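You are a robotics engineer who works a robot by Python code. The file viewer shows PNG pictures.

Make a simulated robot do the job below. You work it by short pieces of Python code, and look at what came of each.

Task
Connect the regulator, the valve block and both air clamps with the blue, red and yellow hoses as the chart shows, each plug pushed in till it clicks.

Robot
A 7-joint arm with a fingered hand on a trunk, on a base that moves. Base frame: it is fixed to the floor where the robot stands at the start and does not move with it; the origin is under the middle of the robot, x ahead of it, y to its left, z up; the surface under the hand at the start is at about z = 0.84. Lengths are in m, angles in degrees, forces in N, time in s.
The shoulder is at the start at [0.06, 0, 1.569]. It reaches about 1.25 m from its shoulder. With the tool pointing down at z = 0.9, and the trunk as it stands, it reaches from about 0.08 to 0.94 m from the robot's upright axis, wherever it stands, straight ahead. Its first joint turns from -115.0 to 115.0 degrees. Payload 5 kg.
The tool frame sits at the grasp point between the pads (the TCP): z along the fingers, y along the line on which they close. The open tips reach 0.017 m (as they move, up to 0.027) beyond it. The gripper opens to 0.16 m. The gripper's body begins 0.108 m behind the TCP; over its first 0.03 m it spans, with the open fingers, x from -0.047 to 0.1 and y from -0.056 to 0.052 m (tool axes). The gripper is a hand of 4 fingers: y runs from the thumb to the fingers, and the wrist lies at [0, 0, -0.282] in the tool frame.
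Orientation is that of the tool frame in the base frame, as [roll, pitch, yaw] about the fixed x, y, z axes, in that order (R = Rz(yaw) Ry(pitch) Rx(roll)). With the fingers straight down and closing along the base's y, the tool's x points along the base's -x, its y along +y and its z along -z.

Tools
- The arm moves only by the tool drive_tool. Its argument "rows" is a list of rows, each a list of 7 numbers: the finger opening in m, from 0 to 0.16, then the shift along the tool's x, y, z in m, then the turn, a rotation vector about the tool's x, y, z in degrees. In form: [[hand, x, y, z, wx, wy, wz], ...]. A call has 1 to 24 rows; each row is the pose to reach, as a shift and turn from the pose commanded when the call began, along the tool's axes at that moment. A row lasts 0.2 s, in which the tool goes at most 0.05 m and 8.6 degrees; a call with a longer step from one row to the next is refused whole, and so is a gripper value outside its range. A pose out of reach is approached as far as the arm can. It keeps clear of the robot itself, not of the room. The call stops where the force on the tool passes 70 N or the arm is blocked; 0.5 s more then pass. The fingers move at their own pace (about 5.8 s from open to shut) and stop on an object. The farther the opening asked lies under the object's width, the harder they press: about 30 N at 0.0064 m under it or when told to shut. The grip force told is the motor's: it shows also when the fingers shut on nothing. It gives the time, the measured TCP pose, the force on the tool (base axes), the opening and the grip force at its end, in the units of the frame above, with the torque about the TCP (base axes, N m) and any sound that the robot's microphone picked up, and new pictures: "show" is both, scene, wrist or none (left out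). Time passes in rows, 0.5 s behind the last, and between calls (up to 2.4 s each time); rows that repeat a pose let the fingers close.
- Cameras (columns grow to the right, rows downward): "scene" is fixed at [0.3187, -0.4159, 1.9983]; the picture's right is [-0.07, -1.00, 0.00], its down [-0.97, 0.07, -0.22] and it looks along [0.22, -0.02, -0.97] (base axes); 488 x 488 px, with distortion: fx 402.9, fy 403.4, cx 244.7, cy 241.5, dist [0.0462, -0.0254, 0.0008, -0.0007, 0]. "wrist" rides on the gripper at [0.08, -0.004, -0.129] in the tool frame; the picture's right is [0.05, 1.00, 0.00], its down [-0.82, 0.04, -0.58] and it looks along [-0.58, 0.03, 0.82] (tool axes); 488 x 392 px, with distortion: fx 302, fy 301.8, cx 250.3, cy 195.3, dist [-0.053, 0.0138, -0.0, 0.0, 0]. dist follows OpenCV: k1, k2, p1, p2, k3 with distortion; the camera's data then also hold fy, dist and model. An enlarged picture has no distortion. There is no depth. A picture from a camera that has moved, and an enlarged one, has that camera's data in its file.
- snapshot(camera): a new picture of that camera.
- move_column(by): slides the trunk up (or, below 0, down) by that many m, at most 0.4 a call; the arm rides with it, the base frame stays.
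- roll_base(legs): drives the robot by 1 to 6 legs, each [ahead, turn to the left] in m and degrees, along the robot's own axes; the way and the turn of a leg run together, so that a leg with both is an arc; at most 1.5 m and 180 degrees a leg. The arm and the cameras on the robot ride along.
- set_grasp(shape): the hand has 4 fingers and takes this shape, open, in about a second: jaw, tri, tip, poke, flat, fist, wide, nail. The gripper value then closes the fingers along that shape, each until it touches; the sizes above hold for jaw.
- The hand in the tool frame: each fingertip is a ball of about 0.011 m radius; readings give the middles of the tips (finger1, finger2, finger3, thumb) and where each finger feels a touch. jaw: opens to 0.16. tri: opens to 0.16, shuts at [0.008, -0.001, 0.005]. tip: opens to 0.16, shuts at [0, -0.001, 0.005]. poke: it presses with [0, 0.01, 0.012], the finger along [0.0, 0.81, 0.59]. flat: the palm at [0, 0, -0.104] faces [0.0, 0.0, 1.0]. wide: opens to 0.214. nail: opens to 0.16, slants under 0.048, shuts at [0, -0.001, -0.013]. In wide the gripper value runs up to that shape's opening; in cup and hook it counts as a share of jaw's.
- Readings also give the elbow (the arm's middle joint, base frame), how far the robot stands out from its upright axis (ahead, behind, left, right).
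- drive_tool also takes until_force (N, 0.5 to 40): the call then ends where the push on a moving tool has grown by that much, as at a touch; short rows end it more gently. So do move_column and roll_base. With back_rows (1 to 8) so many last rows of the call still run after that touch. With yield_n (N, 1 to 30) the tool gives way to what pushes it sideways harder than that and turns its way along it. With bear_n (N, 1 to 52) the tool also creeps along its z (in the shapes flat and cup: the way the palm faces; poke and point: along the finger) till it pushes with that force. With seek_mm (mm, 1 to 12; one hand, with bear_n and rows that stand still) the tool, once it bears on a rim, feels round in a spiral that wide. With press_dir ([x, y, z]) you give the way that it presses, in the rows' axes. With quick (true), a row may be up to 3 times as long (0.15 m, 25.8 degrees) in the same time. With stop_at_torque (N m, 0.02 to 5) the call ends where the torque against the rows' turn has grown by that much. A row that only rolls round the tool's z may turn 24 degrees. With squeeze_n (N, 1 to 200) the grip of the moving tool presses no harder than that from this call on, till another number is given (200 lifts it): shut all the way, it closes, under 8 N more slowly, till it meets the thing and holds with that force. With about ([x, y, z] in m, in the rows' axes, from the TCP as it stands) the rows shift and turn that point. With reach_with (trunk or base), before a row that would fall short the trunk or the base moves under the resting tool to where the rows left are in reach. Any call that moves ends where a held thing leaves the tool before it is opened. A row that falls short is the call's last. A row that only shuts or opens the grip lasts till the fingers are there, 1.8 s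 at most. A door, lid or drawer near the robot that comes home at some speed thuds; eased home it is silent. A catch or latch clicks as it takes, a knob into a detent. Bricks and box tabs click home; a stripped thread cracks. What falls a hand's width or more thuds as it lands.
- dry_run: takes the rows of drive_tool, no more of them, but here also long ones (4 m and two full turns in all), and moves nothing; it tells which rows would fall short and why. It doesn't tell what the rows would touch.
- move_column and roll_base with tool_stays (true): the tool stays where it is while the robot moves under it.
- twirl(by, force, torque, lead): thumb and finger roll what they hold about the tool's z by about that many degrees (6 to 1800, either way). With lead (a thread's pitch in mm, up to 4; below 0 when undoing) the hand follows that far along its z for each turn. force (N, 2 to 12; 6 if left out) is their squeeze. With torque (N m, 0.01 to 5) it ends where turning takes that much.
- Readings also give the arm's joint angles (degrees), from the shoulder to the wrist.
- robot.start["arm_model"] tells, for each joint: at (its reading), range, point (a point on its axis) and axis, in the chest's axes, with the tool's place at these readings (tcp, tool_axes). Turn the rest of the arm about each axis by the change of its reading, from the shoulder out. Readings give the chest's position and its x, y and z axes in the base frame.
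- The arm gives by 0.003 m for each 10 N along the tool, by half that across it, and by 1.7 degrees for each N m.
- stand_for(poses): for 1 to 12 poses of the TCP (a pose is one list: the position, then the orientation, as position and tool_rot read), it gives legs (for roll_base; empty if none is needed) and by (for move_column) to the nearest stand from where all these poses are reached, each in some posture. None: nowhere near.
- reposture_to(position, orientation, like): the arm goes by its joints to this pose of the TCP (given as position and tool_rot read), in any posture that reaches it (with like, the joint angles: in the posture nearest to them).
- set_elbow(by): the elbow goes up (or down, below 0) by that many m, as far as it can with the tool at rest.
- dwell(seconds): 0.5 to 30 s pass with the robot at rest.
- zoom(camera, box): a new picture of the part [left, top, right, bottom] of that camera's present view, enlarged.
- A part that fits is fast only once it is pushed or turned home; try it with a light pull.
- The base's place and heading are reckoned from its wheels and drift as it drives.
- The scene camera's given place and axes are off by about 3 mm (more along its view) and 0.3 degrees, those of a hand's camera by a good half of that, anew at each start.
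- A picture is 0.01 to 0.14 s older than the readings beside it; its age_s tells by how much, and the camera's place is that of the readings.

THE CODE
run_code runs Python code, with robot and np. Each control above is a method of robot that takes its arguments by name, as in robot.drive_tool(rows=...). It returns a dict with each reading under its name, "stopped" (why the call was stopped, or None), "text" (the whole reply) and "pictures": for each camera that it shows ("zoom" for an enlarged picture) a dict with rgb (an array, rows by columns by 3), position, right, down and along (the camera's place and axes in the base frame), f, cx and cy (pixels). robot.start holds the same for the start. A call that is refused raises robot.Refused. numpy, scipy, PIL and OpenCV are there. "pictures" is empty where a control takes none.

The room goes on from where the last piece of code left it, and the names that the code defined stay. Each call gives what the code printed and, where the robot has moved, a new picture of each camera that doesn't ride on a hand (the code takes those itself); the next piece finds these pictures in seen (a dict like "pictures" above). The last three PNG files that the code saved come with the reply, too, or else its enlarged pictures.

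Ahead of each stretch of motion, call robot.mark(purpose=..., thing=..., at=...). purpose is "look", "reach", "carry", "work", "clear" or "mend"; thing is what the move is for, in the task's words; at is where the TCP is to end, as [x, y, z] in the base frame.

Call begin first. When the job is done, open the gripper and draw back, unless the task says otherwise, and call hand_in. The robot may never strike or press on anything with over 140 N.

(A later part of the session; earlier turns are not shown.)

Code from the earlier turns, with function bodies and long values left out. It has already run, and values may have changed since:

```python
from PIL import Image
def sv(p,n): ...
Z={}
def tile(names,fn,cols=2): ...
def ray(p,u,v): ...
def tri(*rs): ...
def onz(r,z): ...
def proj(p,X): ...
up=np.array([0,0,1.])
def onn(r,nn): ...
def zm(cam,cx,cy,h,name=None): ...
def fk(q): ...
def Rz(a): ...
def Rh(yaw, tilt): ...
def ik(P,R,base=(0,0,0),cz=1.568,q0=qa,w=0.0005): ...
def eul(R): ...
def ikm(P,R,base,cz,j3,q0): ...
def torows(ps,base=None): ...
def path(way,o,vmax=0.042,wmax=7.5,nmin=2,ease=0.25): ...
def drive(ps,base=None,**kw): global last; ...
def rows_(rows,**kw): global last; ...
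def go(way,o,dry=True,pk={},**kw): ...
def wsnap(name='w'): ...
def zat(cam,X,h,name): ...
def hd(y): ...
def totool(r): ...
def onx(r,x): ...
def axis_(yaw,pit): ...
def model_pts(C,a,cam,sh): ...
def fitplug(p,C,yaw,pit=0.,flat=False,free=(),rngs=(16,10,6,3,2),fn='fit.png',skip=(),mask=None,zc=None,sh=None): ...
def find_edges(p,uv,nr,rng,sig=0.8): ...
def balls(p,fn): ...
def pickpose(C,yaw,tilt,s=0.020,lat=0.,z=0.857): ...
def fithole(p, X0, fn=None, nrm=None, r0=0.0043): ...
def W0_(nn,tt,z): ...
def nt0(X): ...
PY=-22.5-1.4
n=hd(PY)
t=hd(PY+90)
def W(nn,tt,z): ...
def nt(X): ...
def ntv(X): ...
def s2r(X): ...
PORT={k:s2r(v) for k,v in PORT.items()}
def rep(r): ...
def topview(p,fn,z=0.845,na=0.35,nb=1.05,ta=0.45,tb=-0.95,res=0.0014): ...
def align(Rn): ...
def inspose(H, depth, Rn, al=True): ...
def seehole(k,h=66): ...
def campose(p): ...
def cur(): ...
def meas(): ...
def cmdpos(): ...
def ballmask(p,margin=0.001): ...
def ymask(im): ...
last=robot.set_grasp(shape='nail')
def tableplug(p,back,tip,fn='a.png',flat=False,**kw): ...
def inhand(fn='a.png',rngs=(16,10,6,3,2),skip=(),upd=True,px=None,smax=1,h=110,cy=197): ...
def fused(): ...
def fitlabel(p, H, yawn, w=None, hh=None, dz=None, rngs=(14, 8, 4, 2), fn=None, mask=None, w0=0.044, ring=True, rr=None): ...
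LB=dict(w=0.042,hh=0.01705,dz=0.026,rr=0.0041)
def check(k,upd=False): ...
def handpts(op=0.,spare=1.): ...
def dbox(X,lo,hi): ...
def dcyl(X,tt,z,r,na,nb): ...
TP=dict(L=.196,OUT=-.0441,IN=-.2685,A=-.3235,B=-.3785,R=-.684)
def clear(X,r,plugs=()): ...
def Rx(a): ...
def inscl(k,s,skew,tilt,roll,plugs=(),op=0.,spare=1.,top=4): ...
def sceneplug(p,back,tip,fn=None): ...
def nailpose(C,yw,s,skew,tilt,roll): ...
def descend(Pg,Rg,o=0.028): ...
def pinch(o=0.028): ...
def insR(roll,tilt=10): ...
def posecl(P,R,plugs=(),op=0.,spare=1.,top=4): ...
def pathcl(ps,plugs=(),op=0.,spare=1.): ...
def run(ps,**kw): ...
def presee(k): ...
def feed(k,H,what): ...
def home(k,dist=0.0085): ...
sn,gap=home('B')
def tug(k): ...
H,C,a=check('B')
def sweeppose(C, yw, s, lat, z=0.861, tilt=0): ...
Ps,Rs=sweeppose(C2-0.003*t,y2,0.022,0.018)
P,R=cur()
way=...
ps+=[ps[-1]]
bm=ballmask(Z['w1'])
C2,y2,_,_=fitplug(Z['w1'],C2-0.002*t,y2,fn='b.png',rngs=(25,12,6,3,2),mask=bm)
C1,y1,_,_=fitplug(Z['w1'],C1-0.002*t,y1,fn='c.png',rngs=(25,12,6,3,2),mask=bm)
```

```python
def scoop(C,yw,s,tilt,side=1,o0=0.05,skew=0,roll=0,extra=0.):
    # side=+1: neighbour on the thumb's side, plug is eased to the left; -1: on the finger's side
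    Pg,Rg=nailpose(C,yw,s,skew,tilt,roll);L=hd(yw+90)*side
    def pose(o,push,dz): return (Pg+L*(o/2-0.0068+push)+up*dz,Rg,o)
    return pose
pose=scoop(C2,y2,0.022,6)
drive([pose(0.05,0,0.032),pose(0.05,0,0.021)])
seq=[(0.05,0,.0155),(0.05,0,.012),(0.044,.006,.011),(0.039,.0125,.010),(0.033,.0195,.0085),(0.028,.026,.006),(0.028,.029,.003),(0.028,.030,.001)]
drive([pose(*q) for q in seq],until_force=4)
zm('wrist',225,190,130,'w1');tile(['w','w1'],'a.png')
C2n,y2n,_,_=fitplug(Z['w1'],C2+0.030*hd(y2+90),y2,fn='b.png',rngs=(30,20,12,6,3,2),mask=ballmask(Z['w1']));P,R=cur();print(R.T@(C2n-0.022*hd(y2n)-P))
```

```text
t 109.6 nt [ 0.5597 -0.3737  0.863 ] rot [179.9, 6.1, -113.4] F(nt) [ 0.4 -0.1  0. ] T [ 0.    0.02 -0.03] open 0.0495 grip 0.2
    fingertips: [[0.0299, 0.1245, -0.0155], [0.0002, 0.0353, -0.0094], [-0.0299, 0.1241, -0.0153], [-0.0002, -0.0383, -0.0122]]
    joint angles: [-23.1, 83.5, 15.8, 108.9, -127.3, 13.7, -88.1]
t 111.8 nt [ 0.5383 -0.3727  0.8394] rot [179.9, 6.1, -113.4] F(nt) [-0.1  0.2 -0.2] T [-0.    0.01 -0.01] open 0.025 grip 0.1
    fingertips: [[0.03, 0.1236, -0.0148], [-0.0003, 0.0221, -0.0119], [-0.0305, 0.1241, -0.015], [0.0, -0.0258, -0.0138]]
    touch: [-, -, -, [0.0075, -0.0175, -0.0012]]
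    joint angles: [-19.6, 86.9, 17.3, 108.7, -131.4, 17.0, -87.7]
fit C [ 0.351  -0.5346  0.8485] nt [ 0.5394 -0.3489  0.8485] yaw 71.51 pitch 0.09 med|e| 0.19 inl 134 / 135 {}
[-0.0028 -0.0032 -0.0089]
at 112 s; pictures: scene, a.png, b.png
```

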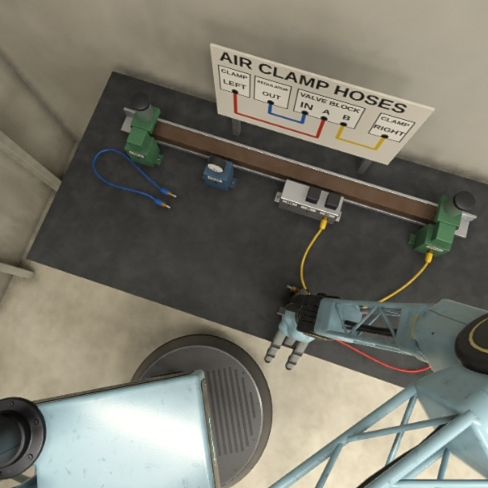

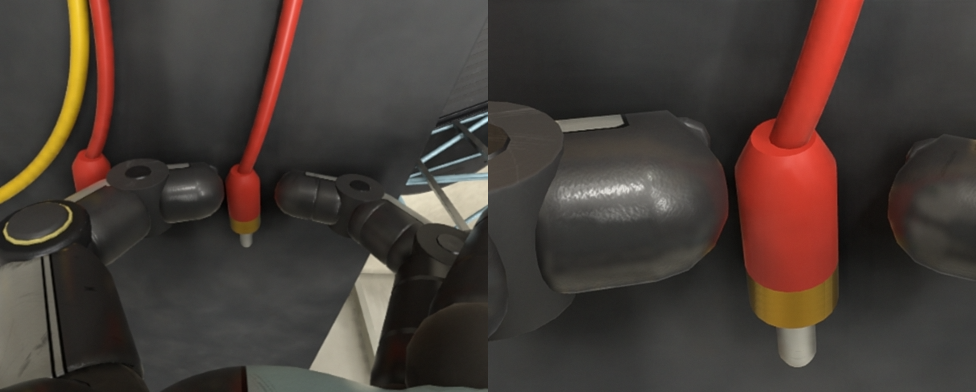

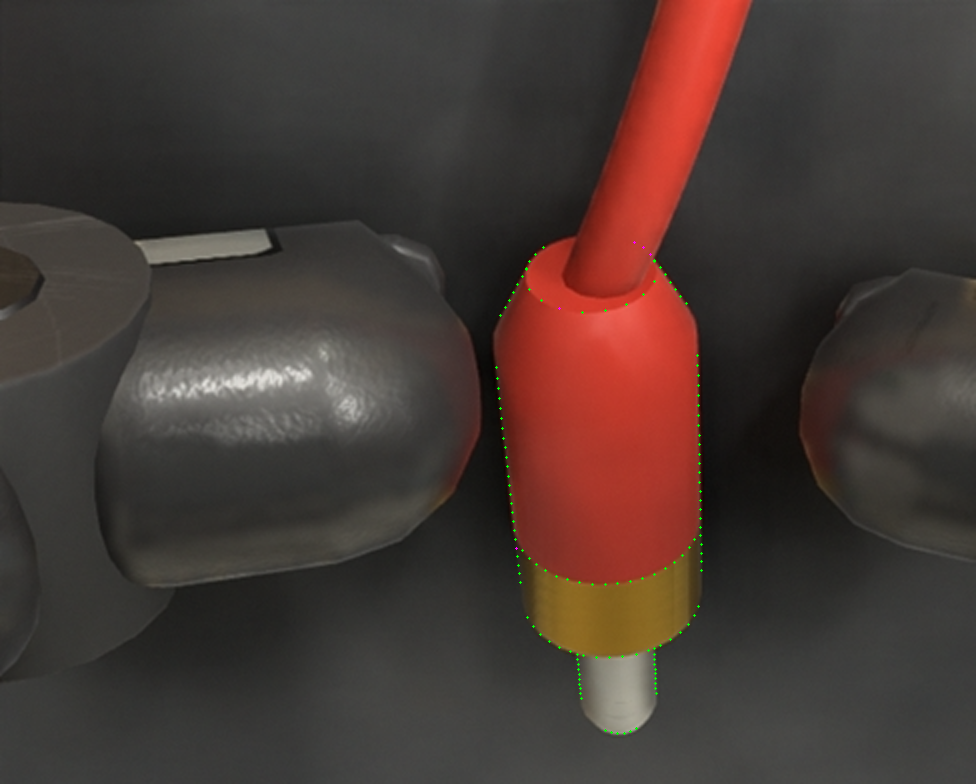

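```python
rows_([[0.025,-0.002,0,0,0,0,0]]+[[0,-0.002,0,0,0,0,0]]*2,bear_n=3,squeeze_n=5)
assert last['opening']>0.009
def lift(what,k):
    robot.mark(purpose='carry',thing=what,at=[float(x) for x in PORT[k]-0.05*n-0.01*up])
    P,R=cur();drive([(P+z*up,R,0.0) for z in (.004,.010,.016,.022,.026)],squeeze_n=28)
if last['grasp_force']<3: rows_([[0,0,0,0,0,0,0]])
lift('red hose, first plug to the left clamp','L')
a=Rh(0,6).T@hd(2);IH=dict(c=np.array([0,0,-0.009])+0.023*a,a=a)
inhand(fn='b.png',cy=205);tile(['w','wp'],'a.png')
```

```text
t 114.5 nt [ 0.5377 -0.3707  0.8387] rot [-180.0, 6.0, -113.4] F(nt) [0.3 0.6 2.5] T [ 0.01 -0.01  0.02] open 0.0111 grip 4.8
    mean F(nt) [0.21 0.07 2.97]
    fingertips: [[0.0313, 0.1022, 0.0003], [0.0009, 0.015, -0.0119], [-0.0296, 0.101, 0.0021], [-0.0004, -0.0189, -0.0136]]
    touch: [-, [-0.0002, 0.0066, -0.0104], -, [0.0019, -0.0097, -0.009]]
    joint angles: [-19.7, 87.1, 17.4, 108.6, -131.4, 17.2, -87.6]
t 115.9 nt [ 0.5369 -0.3704  0.8634] rot [179.6, 5.9, -113.9] F(nt) [-0.   0.1 -0.8] T [-0.01 -0.01 -0.01] open 0.0079 grip 28.0
    fingertips: [[0.0296, 0.0954, 0.004], [-0.0002, 0.0127, -0.0115], [-0.03, 0.0952, 0.0054], [0.0004, -0.0178, -0.0134]]
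    touch: [-, [0.0, 0.0062, -0.0103], -, [0.0003, -0.0092, -0.0116]]
    joint angles: [-20.3, 84.2, 17.3, 111.3, -129.9, 16.9, -87.2]
fit C [ 0.3481 -0.5327  0.8723] nt [ 0.5361 -0.3483  0.8723] yaw 69.22 pitch -0.13 med|e| 0.20 inl 86 / 88 {}
in hand c [-0.0229  0.0008 -0.0065] a [-0.9931  0.0552  0.1039] axis at x=0 [ 0.     -0.0004 -0.0089] tip nt [ 0.5351 -0.3313  0.8722] yaw rel 93.12
at 116 s; pictures: scene, b.png, a.png
```

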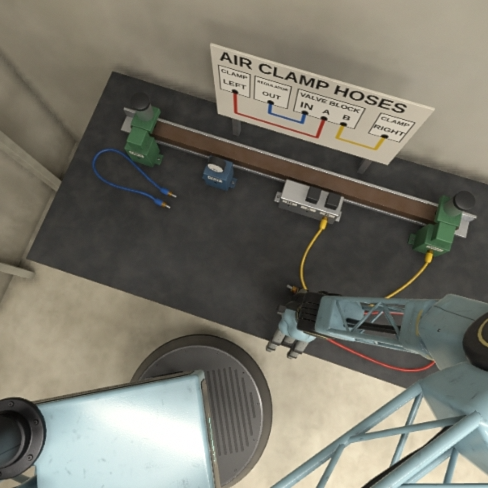

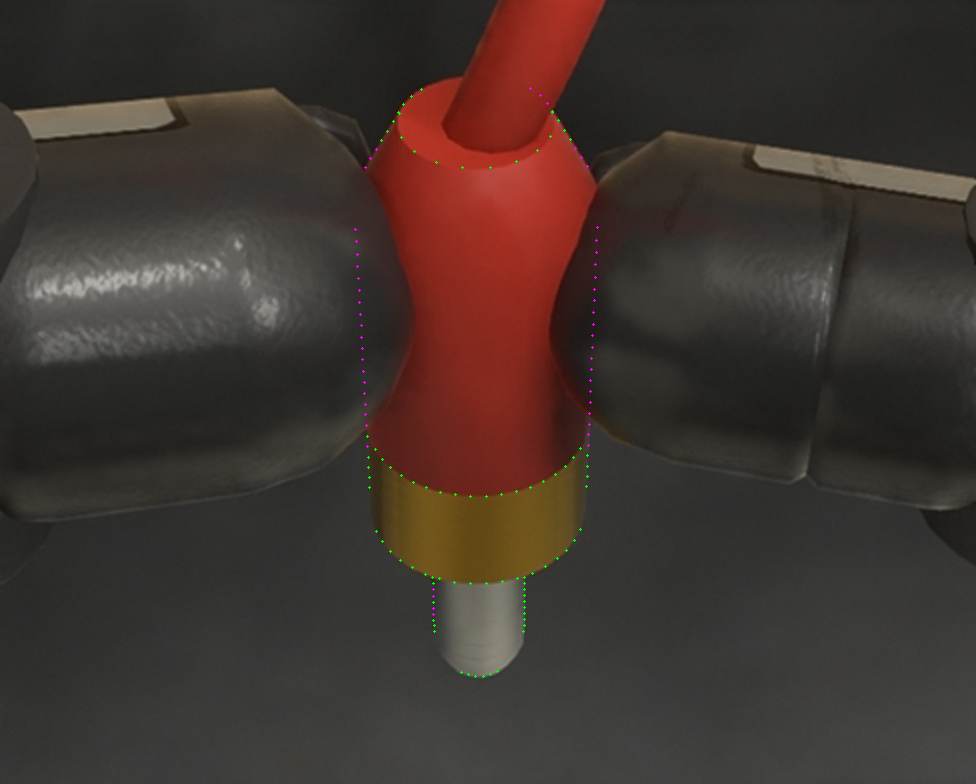

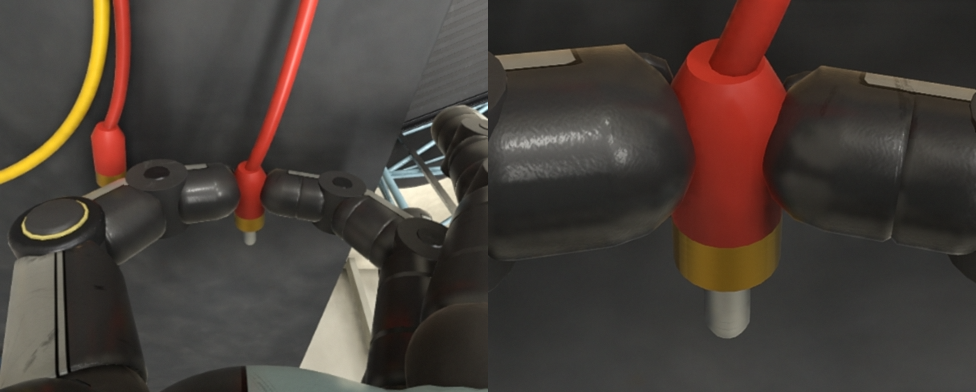

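```python
PORT['L']=W(.8348,.1945,.8855)
Pp,Rp=inspose(PORT['L'],-0.009,insR(0))
print(posecl(*inspose(W(.8356,TP['L'],.885),0.016,insR(0))))
way=[(W(0.545,-0.28,0.905),Rh(PY+85,6)),(W(0.60,0.08,0.91),Rh(PY+45,6)),(W(0.72,0.19,0.89),Rh(PY+3,6)),(Pp,Rp)]
ps=path(way,0.0,vmax=0.044,wmax=7.5,ease=0.17);ps+=[ps[-1]];print(len(ps),pathcl(ps))
run(ps)
H=presee('L')
```

```text
[(11.4, 'f2', 'clampL'), (11.7, 'palm', 'clampL2'), (12.6, 'thumb', 'clampL'), (14.2, 'f3', 'clampL2')]
23 (8.9, 'f1', 'table', 0)
t 120.9 nt [0.784  0.1973 0.8753] rot [179.9, 6.0, 153.3] F(nt) [-0.3  0.6  0.2] T [ 0.   -0.01 -0.03] open 0.0079 grip 27.2
    fingertips: [[0.0296, 0.0954, 0.004], [-0.0002, 0.0127, -0.0115], [-0.03, 0.0952, 0.0054], [0.0004, -0.0178, -0.0134]]
    touch: [-, [-0.0003, 0.0056, -0.0111], -, [0.0009, -0.0096, -0.0103]]
    joint angles: [-72.9, 98.2, 43.9, 62.2, -81.6, 44.2, -10.9]
fit C [ 0.8156 -0.1435  0.8845] nt [0.8058 0.1969 0.8845] yaw -23.96 pitch -0.25 med|e| 0.19 inl 81 / 81 {}
in hand c [-0.0226  0.0007 -0.0069] a [-0.9928  0.0513  0.1081] axis at x=0 [ 0.     -0.0004 -0.0093] tip nt [0.8228 0.1969 0.8844] yaw rel -0.06
label fit: hole nt [0.8336 0.1958 0.8848] yaw -24.11 w,h,dz,r [41.9995 17.05   26.0008  4.0999] med 0.18 105 / 108
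tip - hole [-0.0108  0.0011 -0.0003]
cam [0.784  0.1973 0.8753] meas [0.7846 0.1967 0.8753] cmd [0.7839 0.1961 0.8775]
at 122 s; pictures: scene, b.png, c.png, a.png
```

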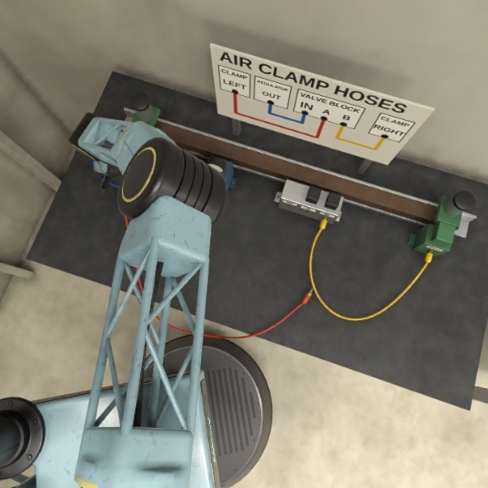

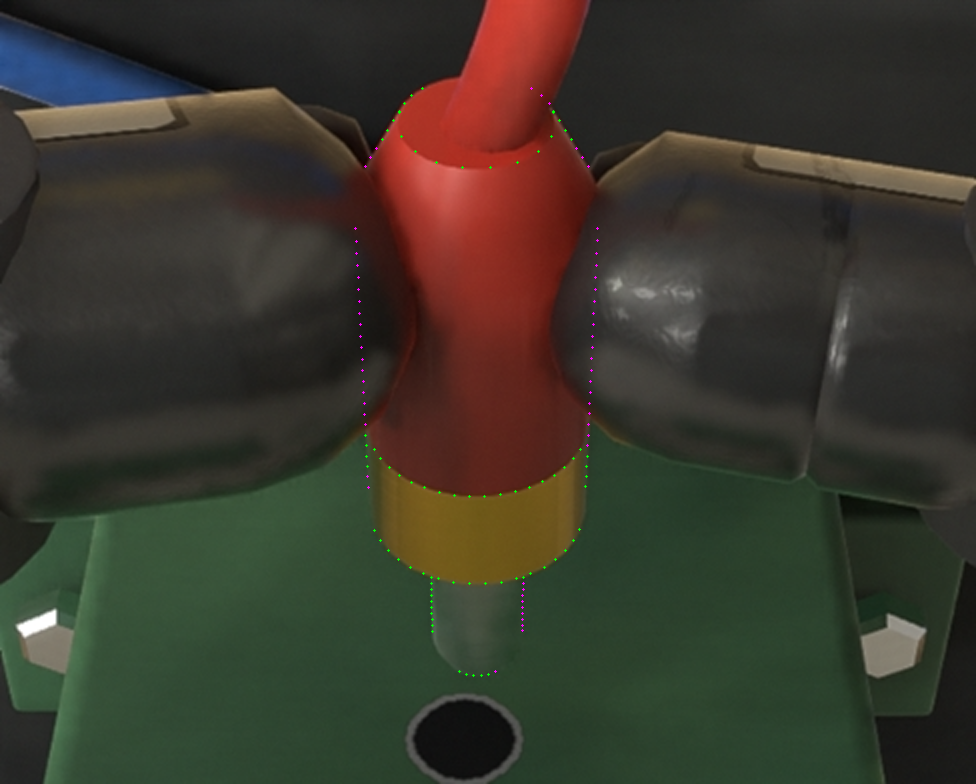

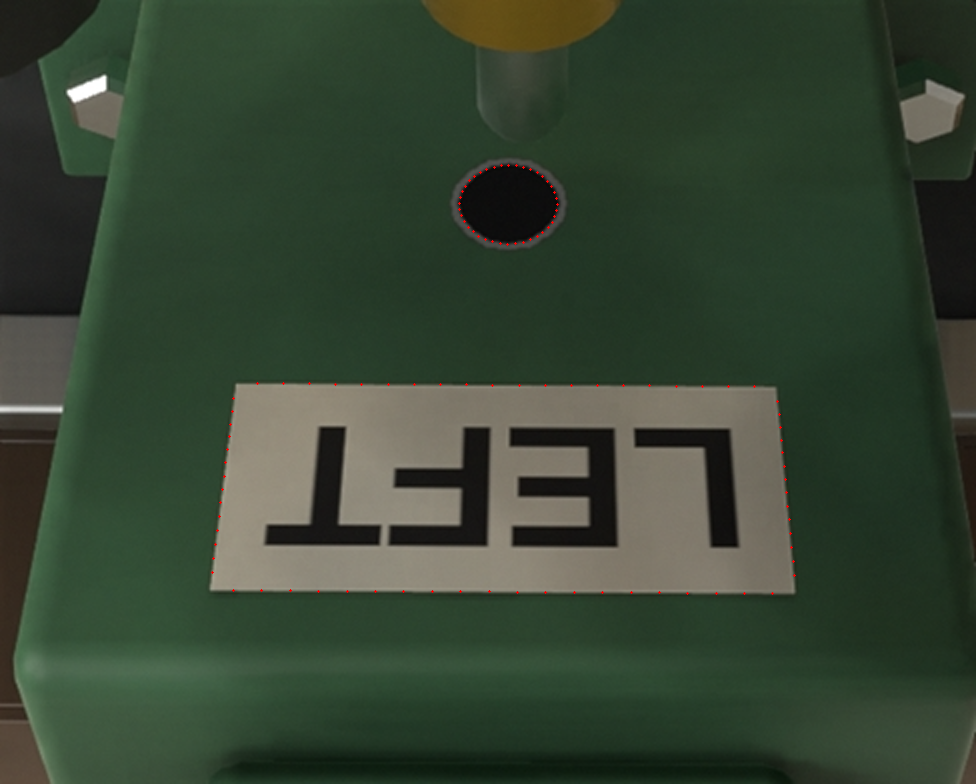

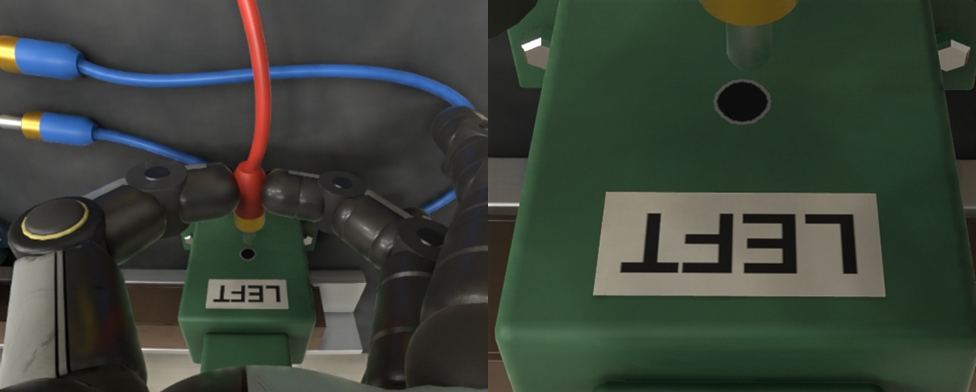

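```python
PORT['L']=H;P,R=cur()
drive([(*inspose(H-0.0008*up,d,R,False),0.0) for d in(-0.008,-0.0055,-0.0045)])
def presee(k,ring=True):
    C,a=inhand(fn='b.png',rngs=(10,6,3,2),cy=205);zat('wrist',PORT[k]+0.016*up,110,'wl')
    H,_=fitlabel(Z['wl'],PORT[k],PY,rngs=(20,12,6,3,2),fn='c.png',ring=ring,**LB);tile(['w','wl'],'a.png')
    print('tip - hole',ntv(C+0.017*a-H));print('cam',nt(cur()[0]),'meas',nt(meas()[0]),'cmd',nt(cmdpos()));return H
H=presee('L',False)
```

```text
t 122.9 nt [0.7907 0.1956 0.8761] rot [179.9, 6.1, 153.3] F(nt) [-0.3 -0.9 -0.4] T [-0.01 -0.    0.01] open 0.0079 grip 27.9
    fingertips: [[0.0296, 0.0954, 0.004], [-0.0002, 0.0127, -0.0115], [-0.03, 0.0952, 0.0054], [0.0004, -0.0178, -0.0134]]
    touch: [-, [0.0004, 0.0061, -0.0109], -, [0.0006, -0.0095, -0.0107]]
    joint angles: [-72.8, 98.5, 44.1, 61.3, -81.2, 44.4, -12.0]
fit C [ 0.8212 -0.1478  0.8853] nt [0.8126 0.1952 0.8853] yaw -23.78 pitch 0.14 med|e| 0.22 inl 86 / 90 {}
in hand c [-0.0227  0.0008 -0.0068] a [-0.9933  0.052   0.1035] axis at x=0 [ 0.     -0.0004 -0.0091] tip nt [0.8296 0.1953 0.8853] yaw rel 0.12
label fit: hole nt [0.8348 0.1957 0.8858] yaw -23.89 w,h,dz,r [42.     17.0499 26.      4.1   ] med 0.09 68 / 68
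tip - hole [-0.0052 -0.0004 -0.0004]
cam [0.7907 0.1956 0.8761] meas [0.7908 0.1965 0.8751] cmd [0.7902 0.1949 0.877 ]
at 123 s; pictures: scene, b.png, c.png, a.png
```

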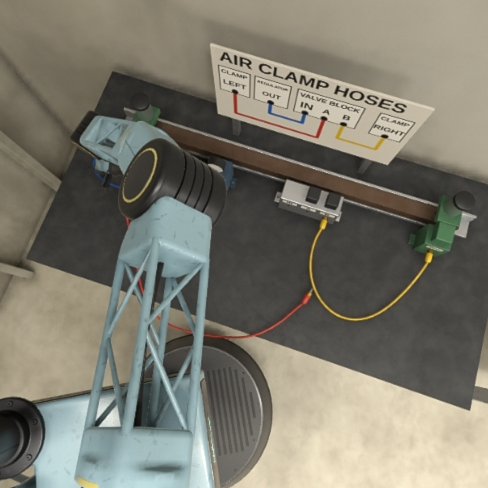

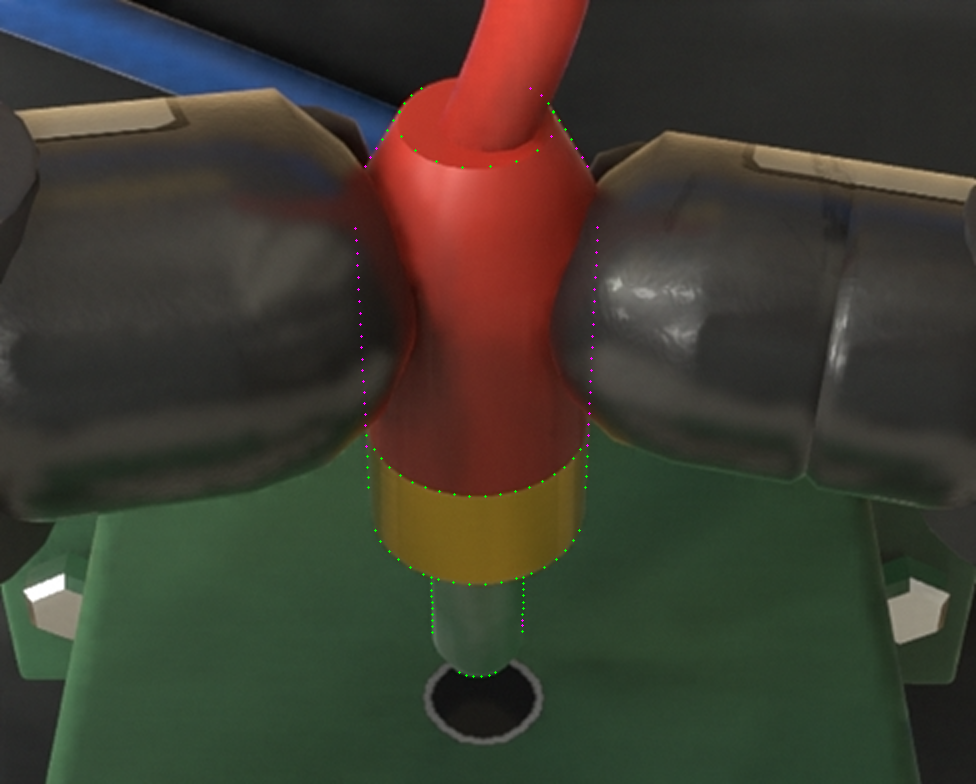

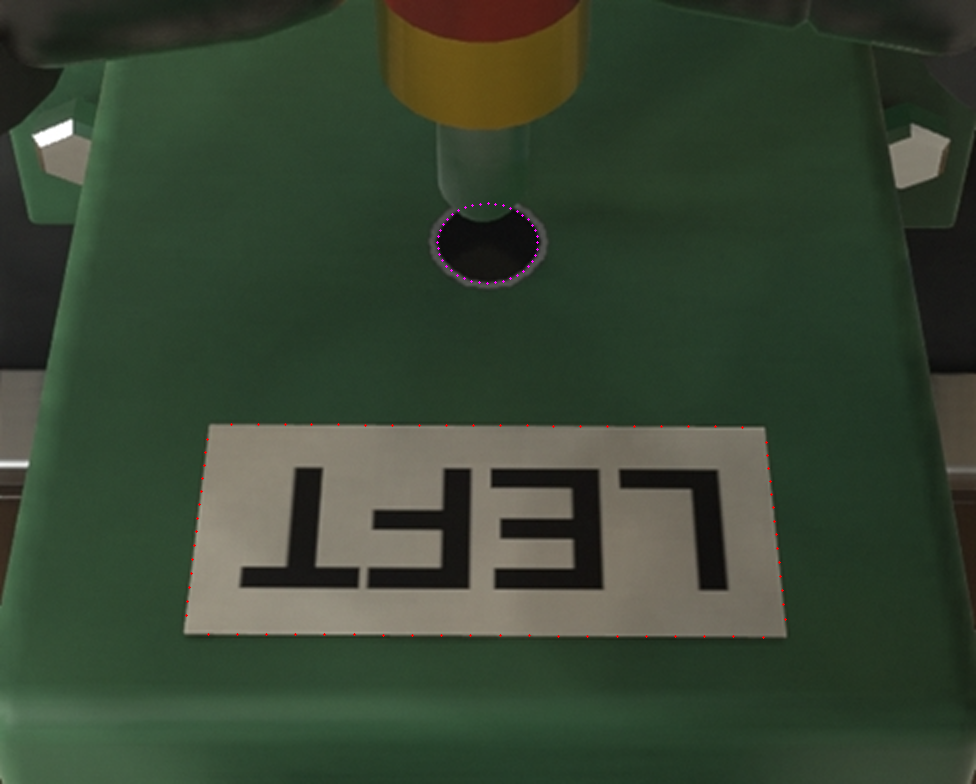

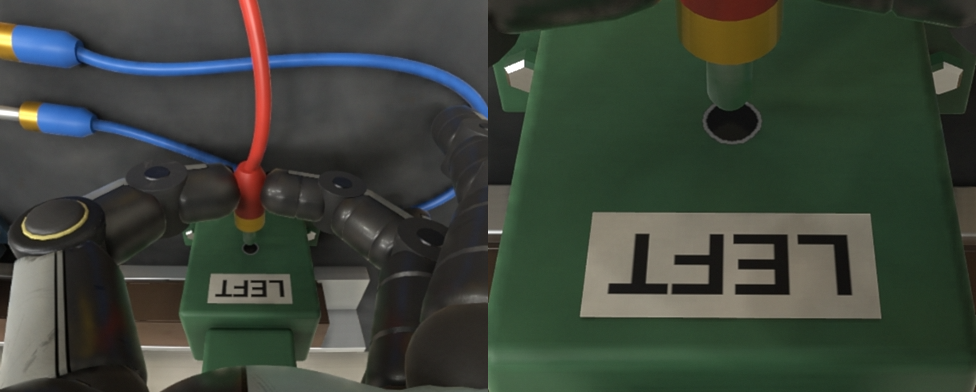

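```python
def feed(k,H,what):
    PORT[k]=H;P,R=cur();d0=(P+R@(IH['c']+0.017*IH['a'])-H)@n
    robot.mark(purpose='work',thing=what,at=[float(x) for x in inspose(H,0.016,R,False)[0]])
    drive([(*inspose(H,d,R,False),0.0) for d in np.arange(-0.010,0.0121,0.002) if d>d0+0.001],until_force=6)
    return check(k)
def plugin(k,H,what):
    H,C,a=feed(k,H,what);g=(H-C)@n
    if g>0.009: print('NOT IN');return False
    sn,gap=home(k,g+0.0016)
    if not(sn and gap<0.002): print('NO SNAP');return False
    return tug(k)<0.002
ok=plugin('L',H,'red plug into the left clamp');print(ok)
zm('scene',305,300,50,'sr3');Image.fromarray(Z['sr3']['rgb']).save('c.png')
```

```text
t 125.0 nt [0.8056 0.1953 0.8762] rot [-180.0, 6.0, 153.3] F(nt) [-5.7  1.  -0.1] T [-0.  -0.1  0. ] open 0.0072 grip 27.8
    fingertips: [[0.0301, 0.0952, 0.0043], [-0.0002, 0.0127, -0.0115], [-0.0297, 0.0931, 0.0046], [0.0004, -0.0178, -0.0134]]
    touch: [-, [-0.0004, 0.0056, -0.01], -, [0.0009, -0.0088, -0.0104]]
    joint angles: [-74.3, 98.3, 42.0, 58.0, -76.2, 43.6, -15.9]
label fit: hole nt [0.8344 0.1952 0.8853] yaw -23.83 w,h,dz,r [42.     17.0499 26.      4.1   ] med 0.10 68 / 68
fit C [ 0.8344 -0.1538  0.8855] nt [0.8271 0.1951 0.8855] yaw -23.49 pitch -0.01 med|e| 0.18 inl 64 / 66 {}
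in hand c [-0.0223  0.0009 -0.007 ] a [-0.9929  0.0563  0.1047] axis at x=0 [ 0.     -0.0004 -0.0093] tip nt [0.8441 0.1952 0.8855] yaw rel 0.41
gap collar-face 0.0073 axis offset at face [ 0.     -0.0001  0.0001]
t 126.8 nt [0.8123 0.1954 0.8779] rot [-180.0, 6.1, 153.3] F(nt) [-10.8  -0.3   1. ] T [ 0.   -0.09 -0.02] open 0.0072 grip 27.4
    fingertips: [[0.0301, 0.0952, 0.0043], [-0.0002, 0.0127, -0.0115], [-0.0297, 0.0931, 0.0046], [0.0004, -0.0178, -0.0134]]
    touch: [-, [0.0002, 0.0058, -0.01], -, [0.0008, -0.0088, -0.0108]]
    joint angles: [-75.8, 97.8, 39.4, 56.4, -71.9, 42.4, -18.1]
    heard: snap
label fit: hole nt [0.8345 0.1948 0.8868] yaw -23.74 w,h,dz,r [42.0001 17.0498 26.      4.1   ] med 0.10 68 / 68
fit C [ 0.8401 -0.1565  0.8872] nt [0.8335 0.195  0.8872] yaw -23.98 pitch -0.10 med|e| 0.13 inl 66 / 66 {}
in hand c [-0.022   0.0006 -0.007 ] a [-0.993   0.0473  0.1084] axis at x=0 [ 0.     -0.0004 -0.0094] tip nt [0.8505 0.1949 0.8872] yaw rel -0.08
gap collar-face 0.0010 axis offset at face [-0.      0.0001  0.0004]
t 127.8 nt [0.8117 0.196  0.8771] rot [179.9, 6.1, 153.3] F(nt) [ 5.5  2.1 -1.3] T [-0.01  0.08  0.05] open 0.0065 grip 27.6
    fingertips: [[0.0301, 0.0952, 0.0043], [-0.0005, 0.0144, -0.0117], [-0.0297, 0.0931, 0.0046], [-0.0002, -0.0171, -0.014]]
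    touch: [-, [-0.0005, 0.0079, -0.0101], -, [0.0007, -0.0086, -0.0106]]
    joint angles: [-75.7, 97.3, 39.1, 57.3, -72.1, 42.0, -17.4]
label fit: hole nt [0.8347 0.1964 0.8855] yaw -23.95 w,h,dz,r [42.     17.0499 26.      4.1   ] med 0.10 68 / 68
fit C [ 0.8408 -0.1553  0.8859] nt [0.8336 0.1963 0.8859] yaw -23.03 pitch -0.50 med|e| 0.12 inl 67 / 67 {}
in hand c [-0.0227  0.0014 -0.0063] a [-0.9911  0.0649  0.1159] axis at x=0 [ 0.     -0.0001 -0.009 ] tip nt [0.8506 0.1966 0.8857] yaw rel 0.87
gap collar-face 0.0011 axis offset at face [ 0.     -0.0001  0.0004]
True
at 128 s; pictures: scene, b.png, a.png, c.png
```

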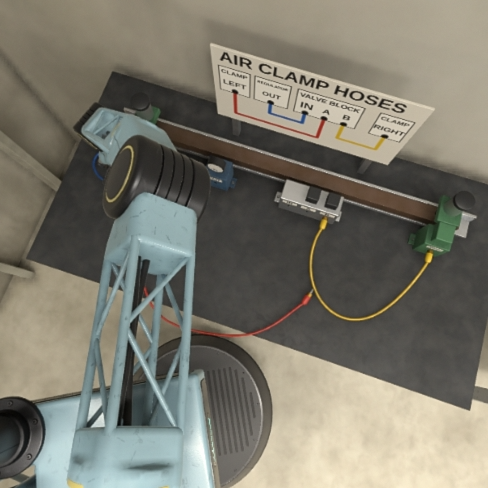

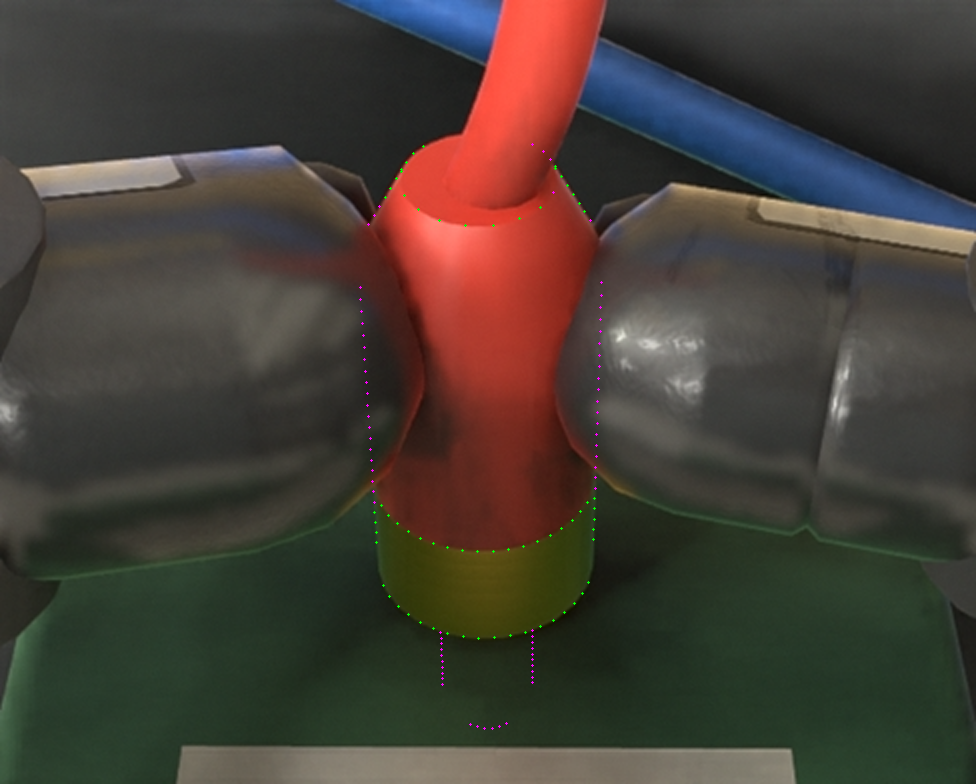

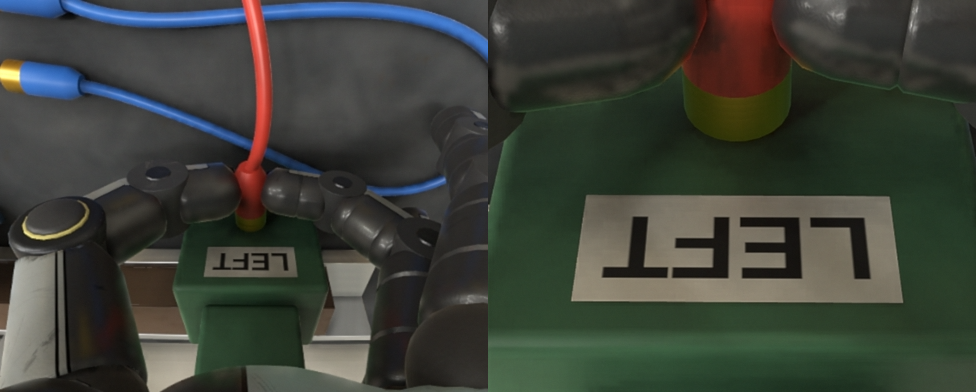

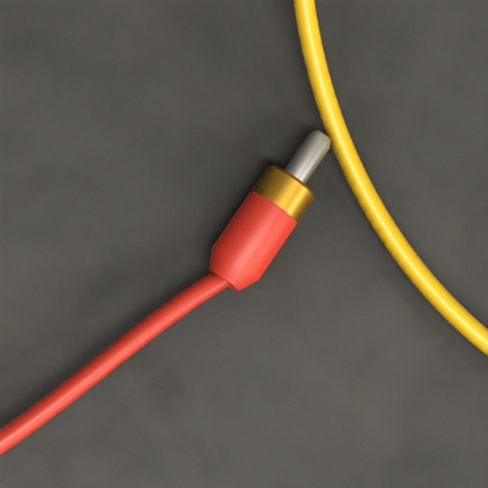

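```python
C,yw=sceneplug(Z['sr3'],(223,281),(323,134));C=C-0.003*t
Pg,Rg=nailpose(C,yw,0.0245,24,9,1.3)
P,R=cur()
robot.mark(purpose='clear',thing='red plug in the left clamp',at=[float(x) for x in P+0.03*up])
rows_([[0.026,0,0,0,0,0,0]]);assert last['opening']>0.023
P,R=cur()
way=[(P+0.03*up-0.006*n,R),(W(0.745,0.13,0.925),Rh(PY,7)),(W(0.61,-0.29,0.905),Rg),(Pg+0.03*up,Rg)]
ps=path(way,0.028,vmax=0.044,ease=0.2);ps=[(p,r,0.029) for (p,r,o) in ps];ps+=[ps[-1]];print(len(ps),pathcl(ps,('L','B'),op=0.008,spare=0))
robot.mark(purpose='reach',thing='red hose, second plug',at=[float(x) for x in Pg])
run(ps)
cur();zat('wrist',C-0.008*hd(yw),95,'w1')
C,yw,_,_=fitplug(Z['w1'],C,yw,fn='b.png',rngs=(30,20,12,6,3,2),mask=ballmask(Z['w1']));tile(['w','w1'],'a.png')
```

```text
fit C [ 0.4166 -0.608   0.848 ] nt [ 0.6291 -0.3894  0.848 ] yaw -39.86 pitch 0.00 med|e| 0.12 inl 130 / 131 {}
scene plug nt [ 0.6175 -0.4023  0.848 ] yaw rel -17.360888918402722
t 130.3 nt [0.812  0.1963 0.8775] rot [179.9, 6.1, 153.3] F(nt) [-0.5  0.4  0.3] T [-0.01 -0.03 -0.01] open 0.0268 grip 0.0
    mean F(nt) [0.73 0.39 0.08]
    fingertips: [[0.0296, 0.1219, -0.012], [0.0003, 0.0239, -0.0118], [-0.0297, 0.1217, -0.0123], [-0.0004, -0.0258, -0.0139]]
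    joint angles: [-75.7, 97.4, 39.2, 57.0, -71.9, 42.1, -17.7]
21 (5.9, 'f2', 'plugL', 0)
t 134.8 nt [ 0.5965 -0.3983  0.8712] rot [178.8, 9.0, 162.5] F(nt) [ 0.1 -0.1  0. ] T [-0.01 -0.03  0.02] open 0.0285 grip 0.1
    fingertips: [[0.0296, 0.1219, -0.012], [-0.0003, 0.0248, -0.0122], [-0.0295, 0.1226, -0.0126], [0.0002, -0.0266, -0.0138]]
    joint angles: [-18.4, 84.2, 19.2, 109.7, -147.6, 21.9, 10.6]
fit C [ 0.4009 -0.6172  0.8494] nt [ 0.6185 -0.4042  0.8494] yaw -40.94 pitch 0.05 med|e| 0.19 inl 124 / 127 {}
at 135 s; pictures: scene, b.png, a.png
```

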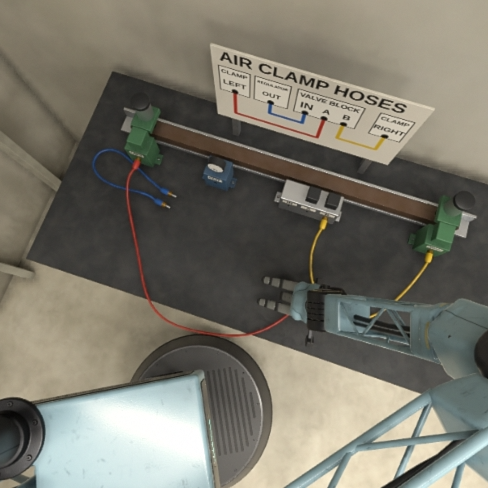

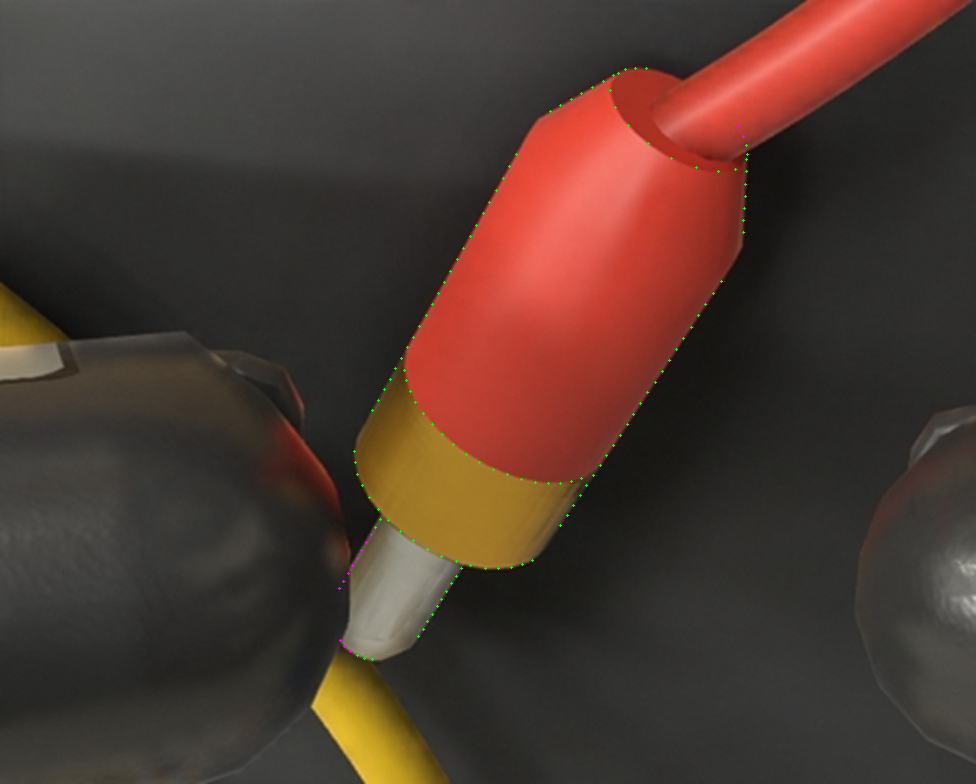

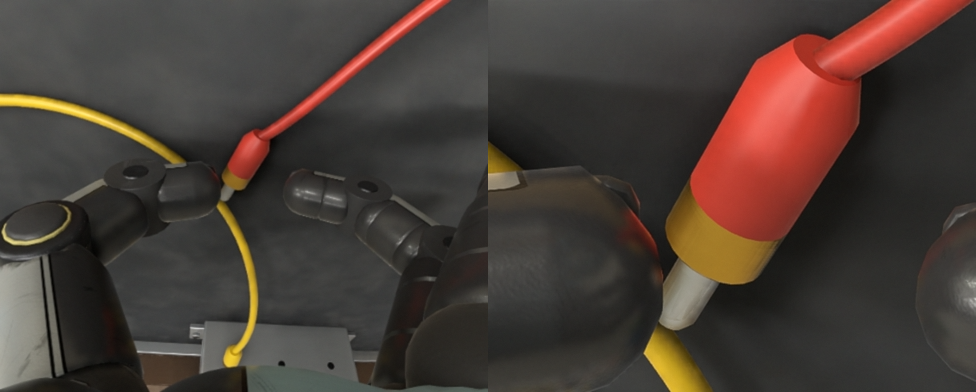

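```python
Pg,Rg=nailpose(C,yw,0.0245,24,9,1.3)
nm,X,r_=handpts(0.010,0);Xw=Pg+X@Rg.T
cl=[]
for uv in[(182,163),(165,151),(150,142),(130,131),(110,122),(90,115),(70,109)]:
    Y=onz(ray(Z['w'],*uv),0.8445);cl.append((np.linalg.norm(Xw-Y,axis=1)-r_).min()-0.003);print(Rg.T@(Y-Pg),round(cl[-1],4))
assert min(cl)>0.001
descend(Pg,Rg)
assert cur()[0][2]<Pg[2]+0.003
pinch()
a=Rh(0,9).T@hd(-18);IH=dict(c=np.array([0,-0.001,-0.009])+0.025*a,a=a)
inhand(fn='b.png',rngs=(16,10,6,3,2),cy=205);tile(['w','wp'],'a.png')
```

```text
[-0.0136 -0.0406 -0.0028] 0.0045
[-0.0052 -0.0494 -0.0043] 0.0012
[ 0.0006 -0.0569 -0.0054] 0.0015
[ 0.0074 -0.0665 -0.0067] 0.0073
[ 0.0126 -0.0759 -0.0078] 0.0157
[ 0.0165 -0.0854 -0.0086] 0.0239
[ 0.0197 -0.0947 -0.0093] 0.0317
t 137.0 nt [ 0.5974 -0.3965  0.8394] rot [178.7, 8.9, 162.9] F(nt) [-0.1  0.3  3.4] T [ 0.01  0.01 -0.01] open 0.0288 grip 0.0
    fingertips: [[0.0296, 0.1219, -0.012], [-0.0003, 0.0248, -0.0122], [-0.0295, 0.1226, -0.0126], [0.0002, -0.0266, -0.0138]]
    touch: [[0.032, 0.1216, -0.0033], -, -, [0.0081, -0.0183, -0.0022]]
    joint angles: [-17.0, 88.2, 20.4, 106.2, -145.7, 22.7, 5.8]
t 138.9 nt [ 0.5969 -0.3959  0.8403] rot [178.3, 8.9, 162.8] F(nt) [-0.3  1.7  4.2] T [ 0.27  0.1  -0.04] open 0.0128 grip 4.6
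    mean F(nt) [ 0.09 -0.55  2.91]
    fingertips: [[0.0306, 0.1186, -0.0106], [0.0003, 0.0139, -0.0116], [-0.0295, 0.1113, -0.0037], [0.0004, -0.0206, -0.0143]]
    touch: [[0.0322, 0.1192, -0.0028], [0.0014, 0.0062, -0.0109], -, [-0.0003, -0.0107, -0.0098]]
    joint angles: [-17.0, 88.2, 20.3, 106.1, -145.6, 22.2, 5.8]
fit C [ 0.4012 -0.6137  0.8493] nt [ 0.6174 -0.4009  0.8493] yaw -31.06 pitch -0.32 med|e| 0.22 inl 89 / 89 {}
in hand c [-0.0209 -0.0071 -0.006 ] a [-0.9585 -0.2431  0.1486] axis at x=0 [ 0.     -0.0018 -0.0093] tip nt [ 0.6343 -0.403   0.8492] yaw rel -7.16
at 139 s; pictures: scene, b.png, a.png
```

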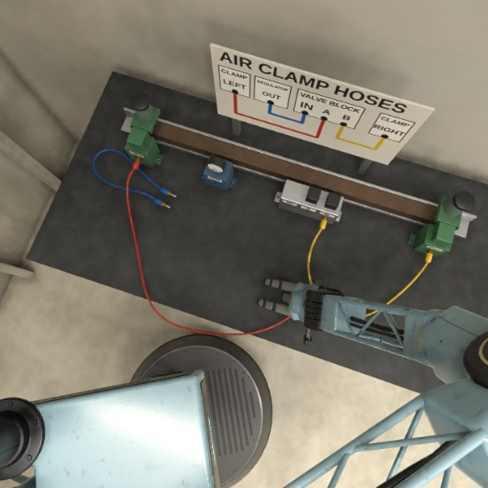

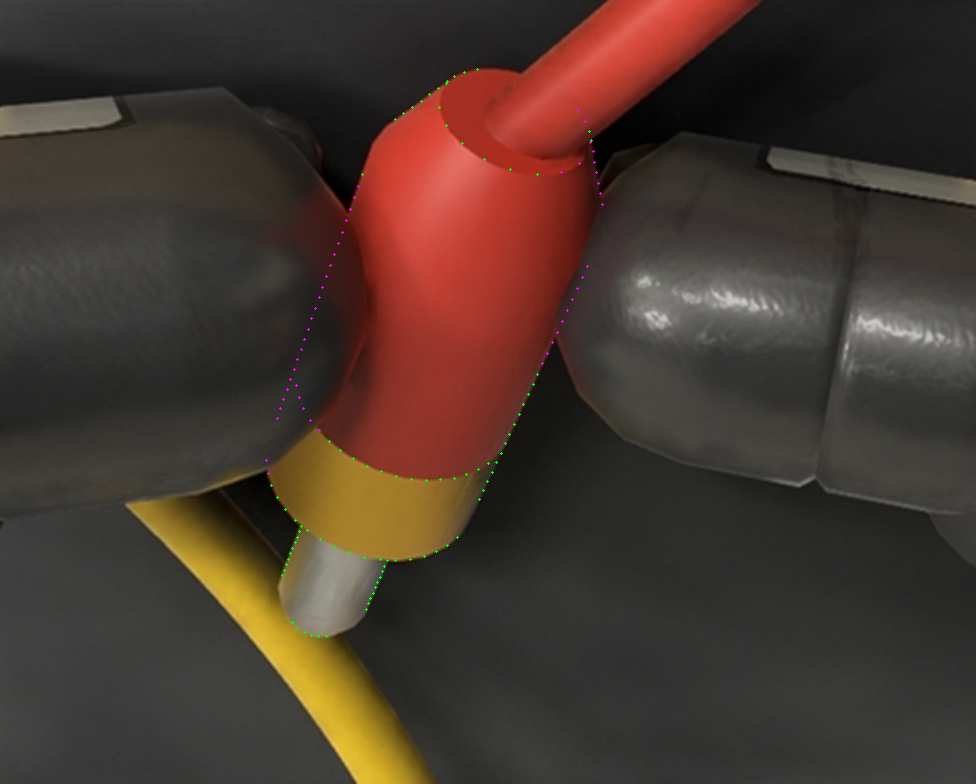

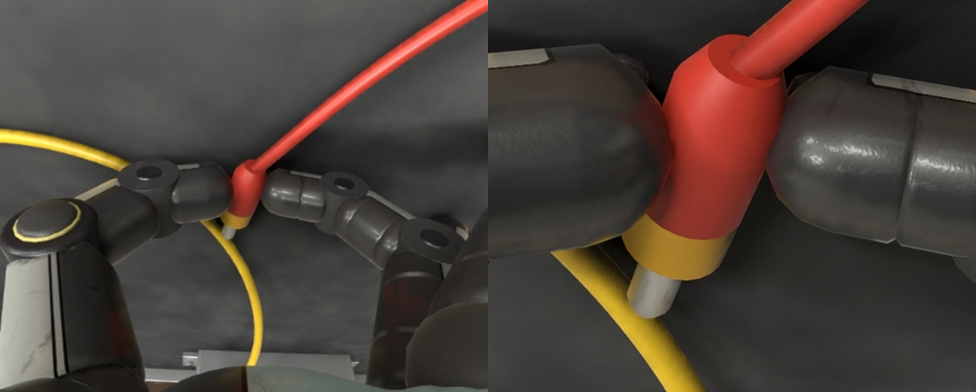

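```python
def lift(what,k,sq=28):
    robot.mark(purpose='carry',thing=what,at=[float(x) for x in PORT[k]-0.05*n-0.01*up])
    P,R=cur();drive([(P+z*up,R,0.0) for z in (.004,.010,.016,.022,.026)],squeeze_n=sq)
lift('red hose, second plug to valve port A','A',20)
IH['a']=Rh(0,9).T@hd(-11);IH['c']=np.array([0,-0.001,-0.009])+0.022*IH['a']
inhand(fn='b.png',rngs=(16,10,6,3,2),cy=205);tile(['w','wp'],'a.png')
for ro in(-4,-6,-8,-10):
    Pp,Rp=inspose(W(.8356,TP['A'],.885),0.016,insR(ro));print(ro,posecl(Pp,Rp,('B',),top=4),posecl(Pp,Rp,('B',),op=.004,spare=0.5,top=2),ik(Pp,Rp,(0.0173,-0.204,-85.4),1.57,np.array(last['joint angles'])))
```

```text
t 140.4 nt [ 0.5952 -0.3968  0.8656] rot [178.6, 8.9, 163.0] F(nt) [-0.3 -0.5 -0.9] T [-0.02 -0.02 -0.02] open 0.0091 grip 20.2
    fingertips: [[0.0297, 0.0969, 0.0045], [-0.0006, 0.0129, -0.0129], [-0.0295, 0.0952, 0.0043], [0.0003, -0.0188, -0.0143]]
    touch: [-, [0.0018, 0.0049, -0.0112], -, [-0.0015, -0.01, -0.0117]]
    joint angles: [-16.6, 85.5, 20.9, 109.1, -144.9, 23.0, 5.7]
fit C [ 0.3997 -0.6124  0.8744] nt [ 0.6155 -0.4003  0.8744] yaw -27.68 pitch -0.97 med|e| 0.21 inl 86 / 87 {}
in hand c [-0.0209 -0.0057 -0.0057] a [-0.9682 -0.1861  0.1673] axis at x=0 [ 0.     -0.0017 -0.0093] tip nt [ 0.6325 -0.4014  0.8741] yaw rel -3.78
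-4 [(1.9, 'f3', 'valve'), (2.1, 'thumb', 'plugB'), (3.0, 'thumb', 'valve'), (9.6, 'f1', 'table')] [(-0.6, 'thumb', 'plugB'), (2.5, 'thumb', 'valve')] (array([-39.,  85.,  20.,  85., -91.,  18., -34.]), 0.0)
-6 [(2.1, 'f3', 'valve'), (3.1, 'thumb', 'valve'), (3.3, 'thumb', 'plugB'), (6.5, 'f1', 'table')] [(0.9, 'thumb', 'plugB'), (2.6, 'thumb', 'valve')] (array([-40.,  85.,  20.,  85., -93.,  20., -31.]), 0.0)
-8 [(2.3, 'f3', 'valve'), (3.1, 'thumb', 'valve'), (3.5, 'f1', 'table'), (4.6, 'thumb', 'plugB')] [(2.3, 'thumb', 'plugB'), (2.6, 'thumb', 'valve')] (array([-41.,  85.,  20.,  85., -95.,  22., -29.]), 0.0)
-10 [(0.5, 'f1', 'table'), (2.6, 'f3', 'valve'), (3.1, 'thumb', 'valve'), (5.9, 'thumb', 'plugB')] [(2.6, 'thumb', 'valve'), (3.8, 'thumb', 'plugB')] (array([-42.,  85.,  20.,  85., -97.,  24., -27.]), 0.0)
at 140 s; pictures: scene, b.png, a.png
```

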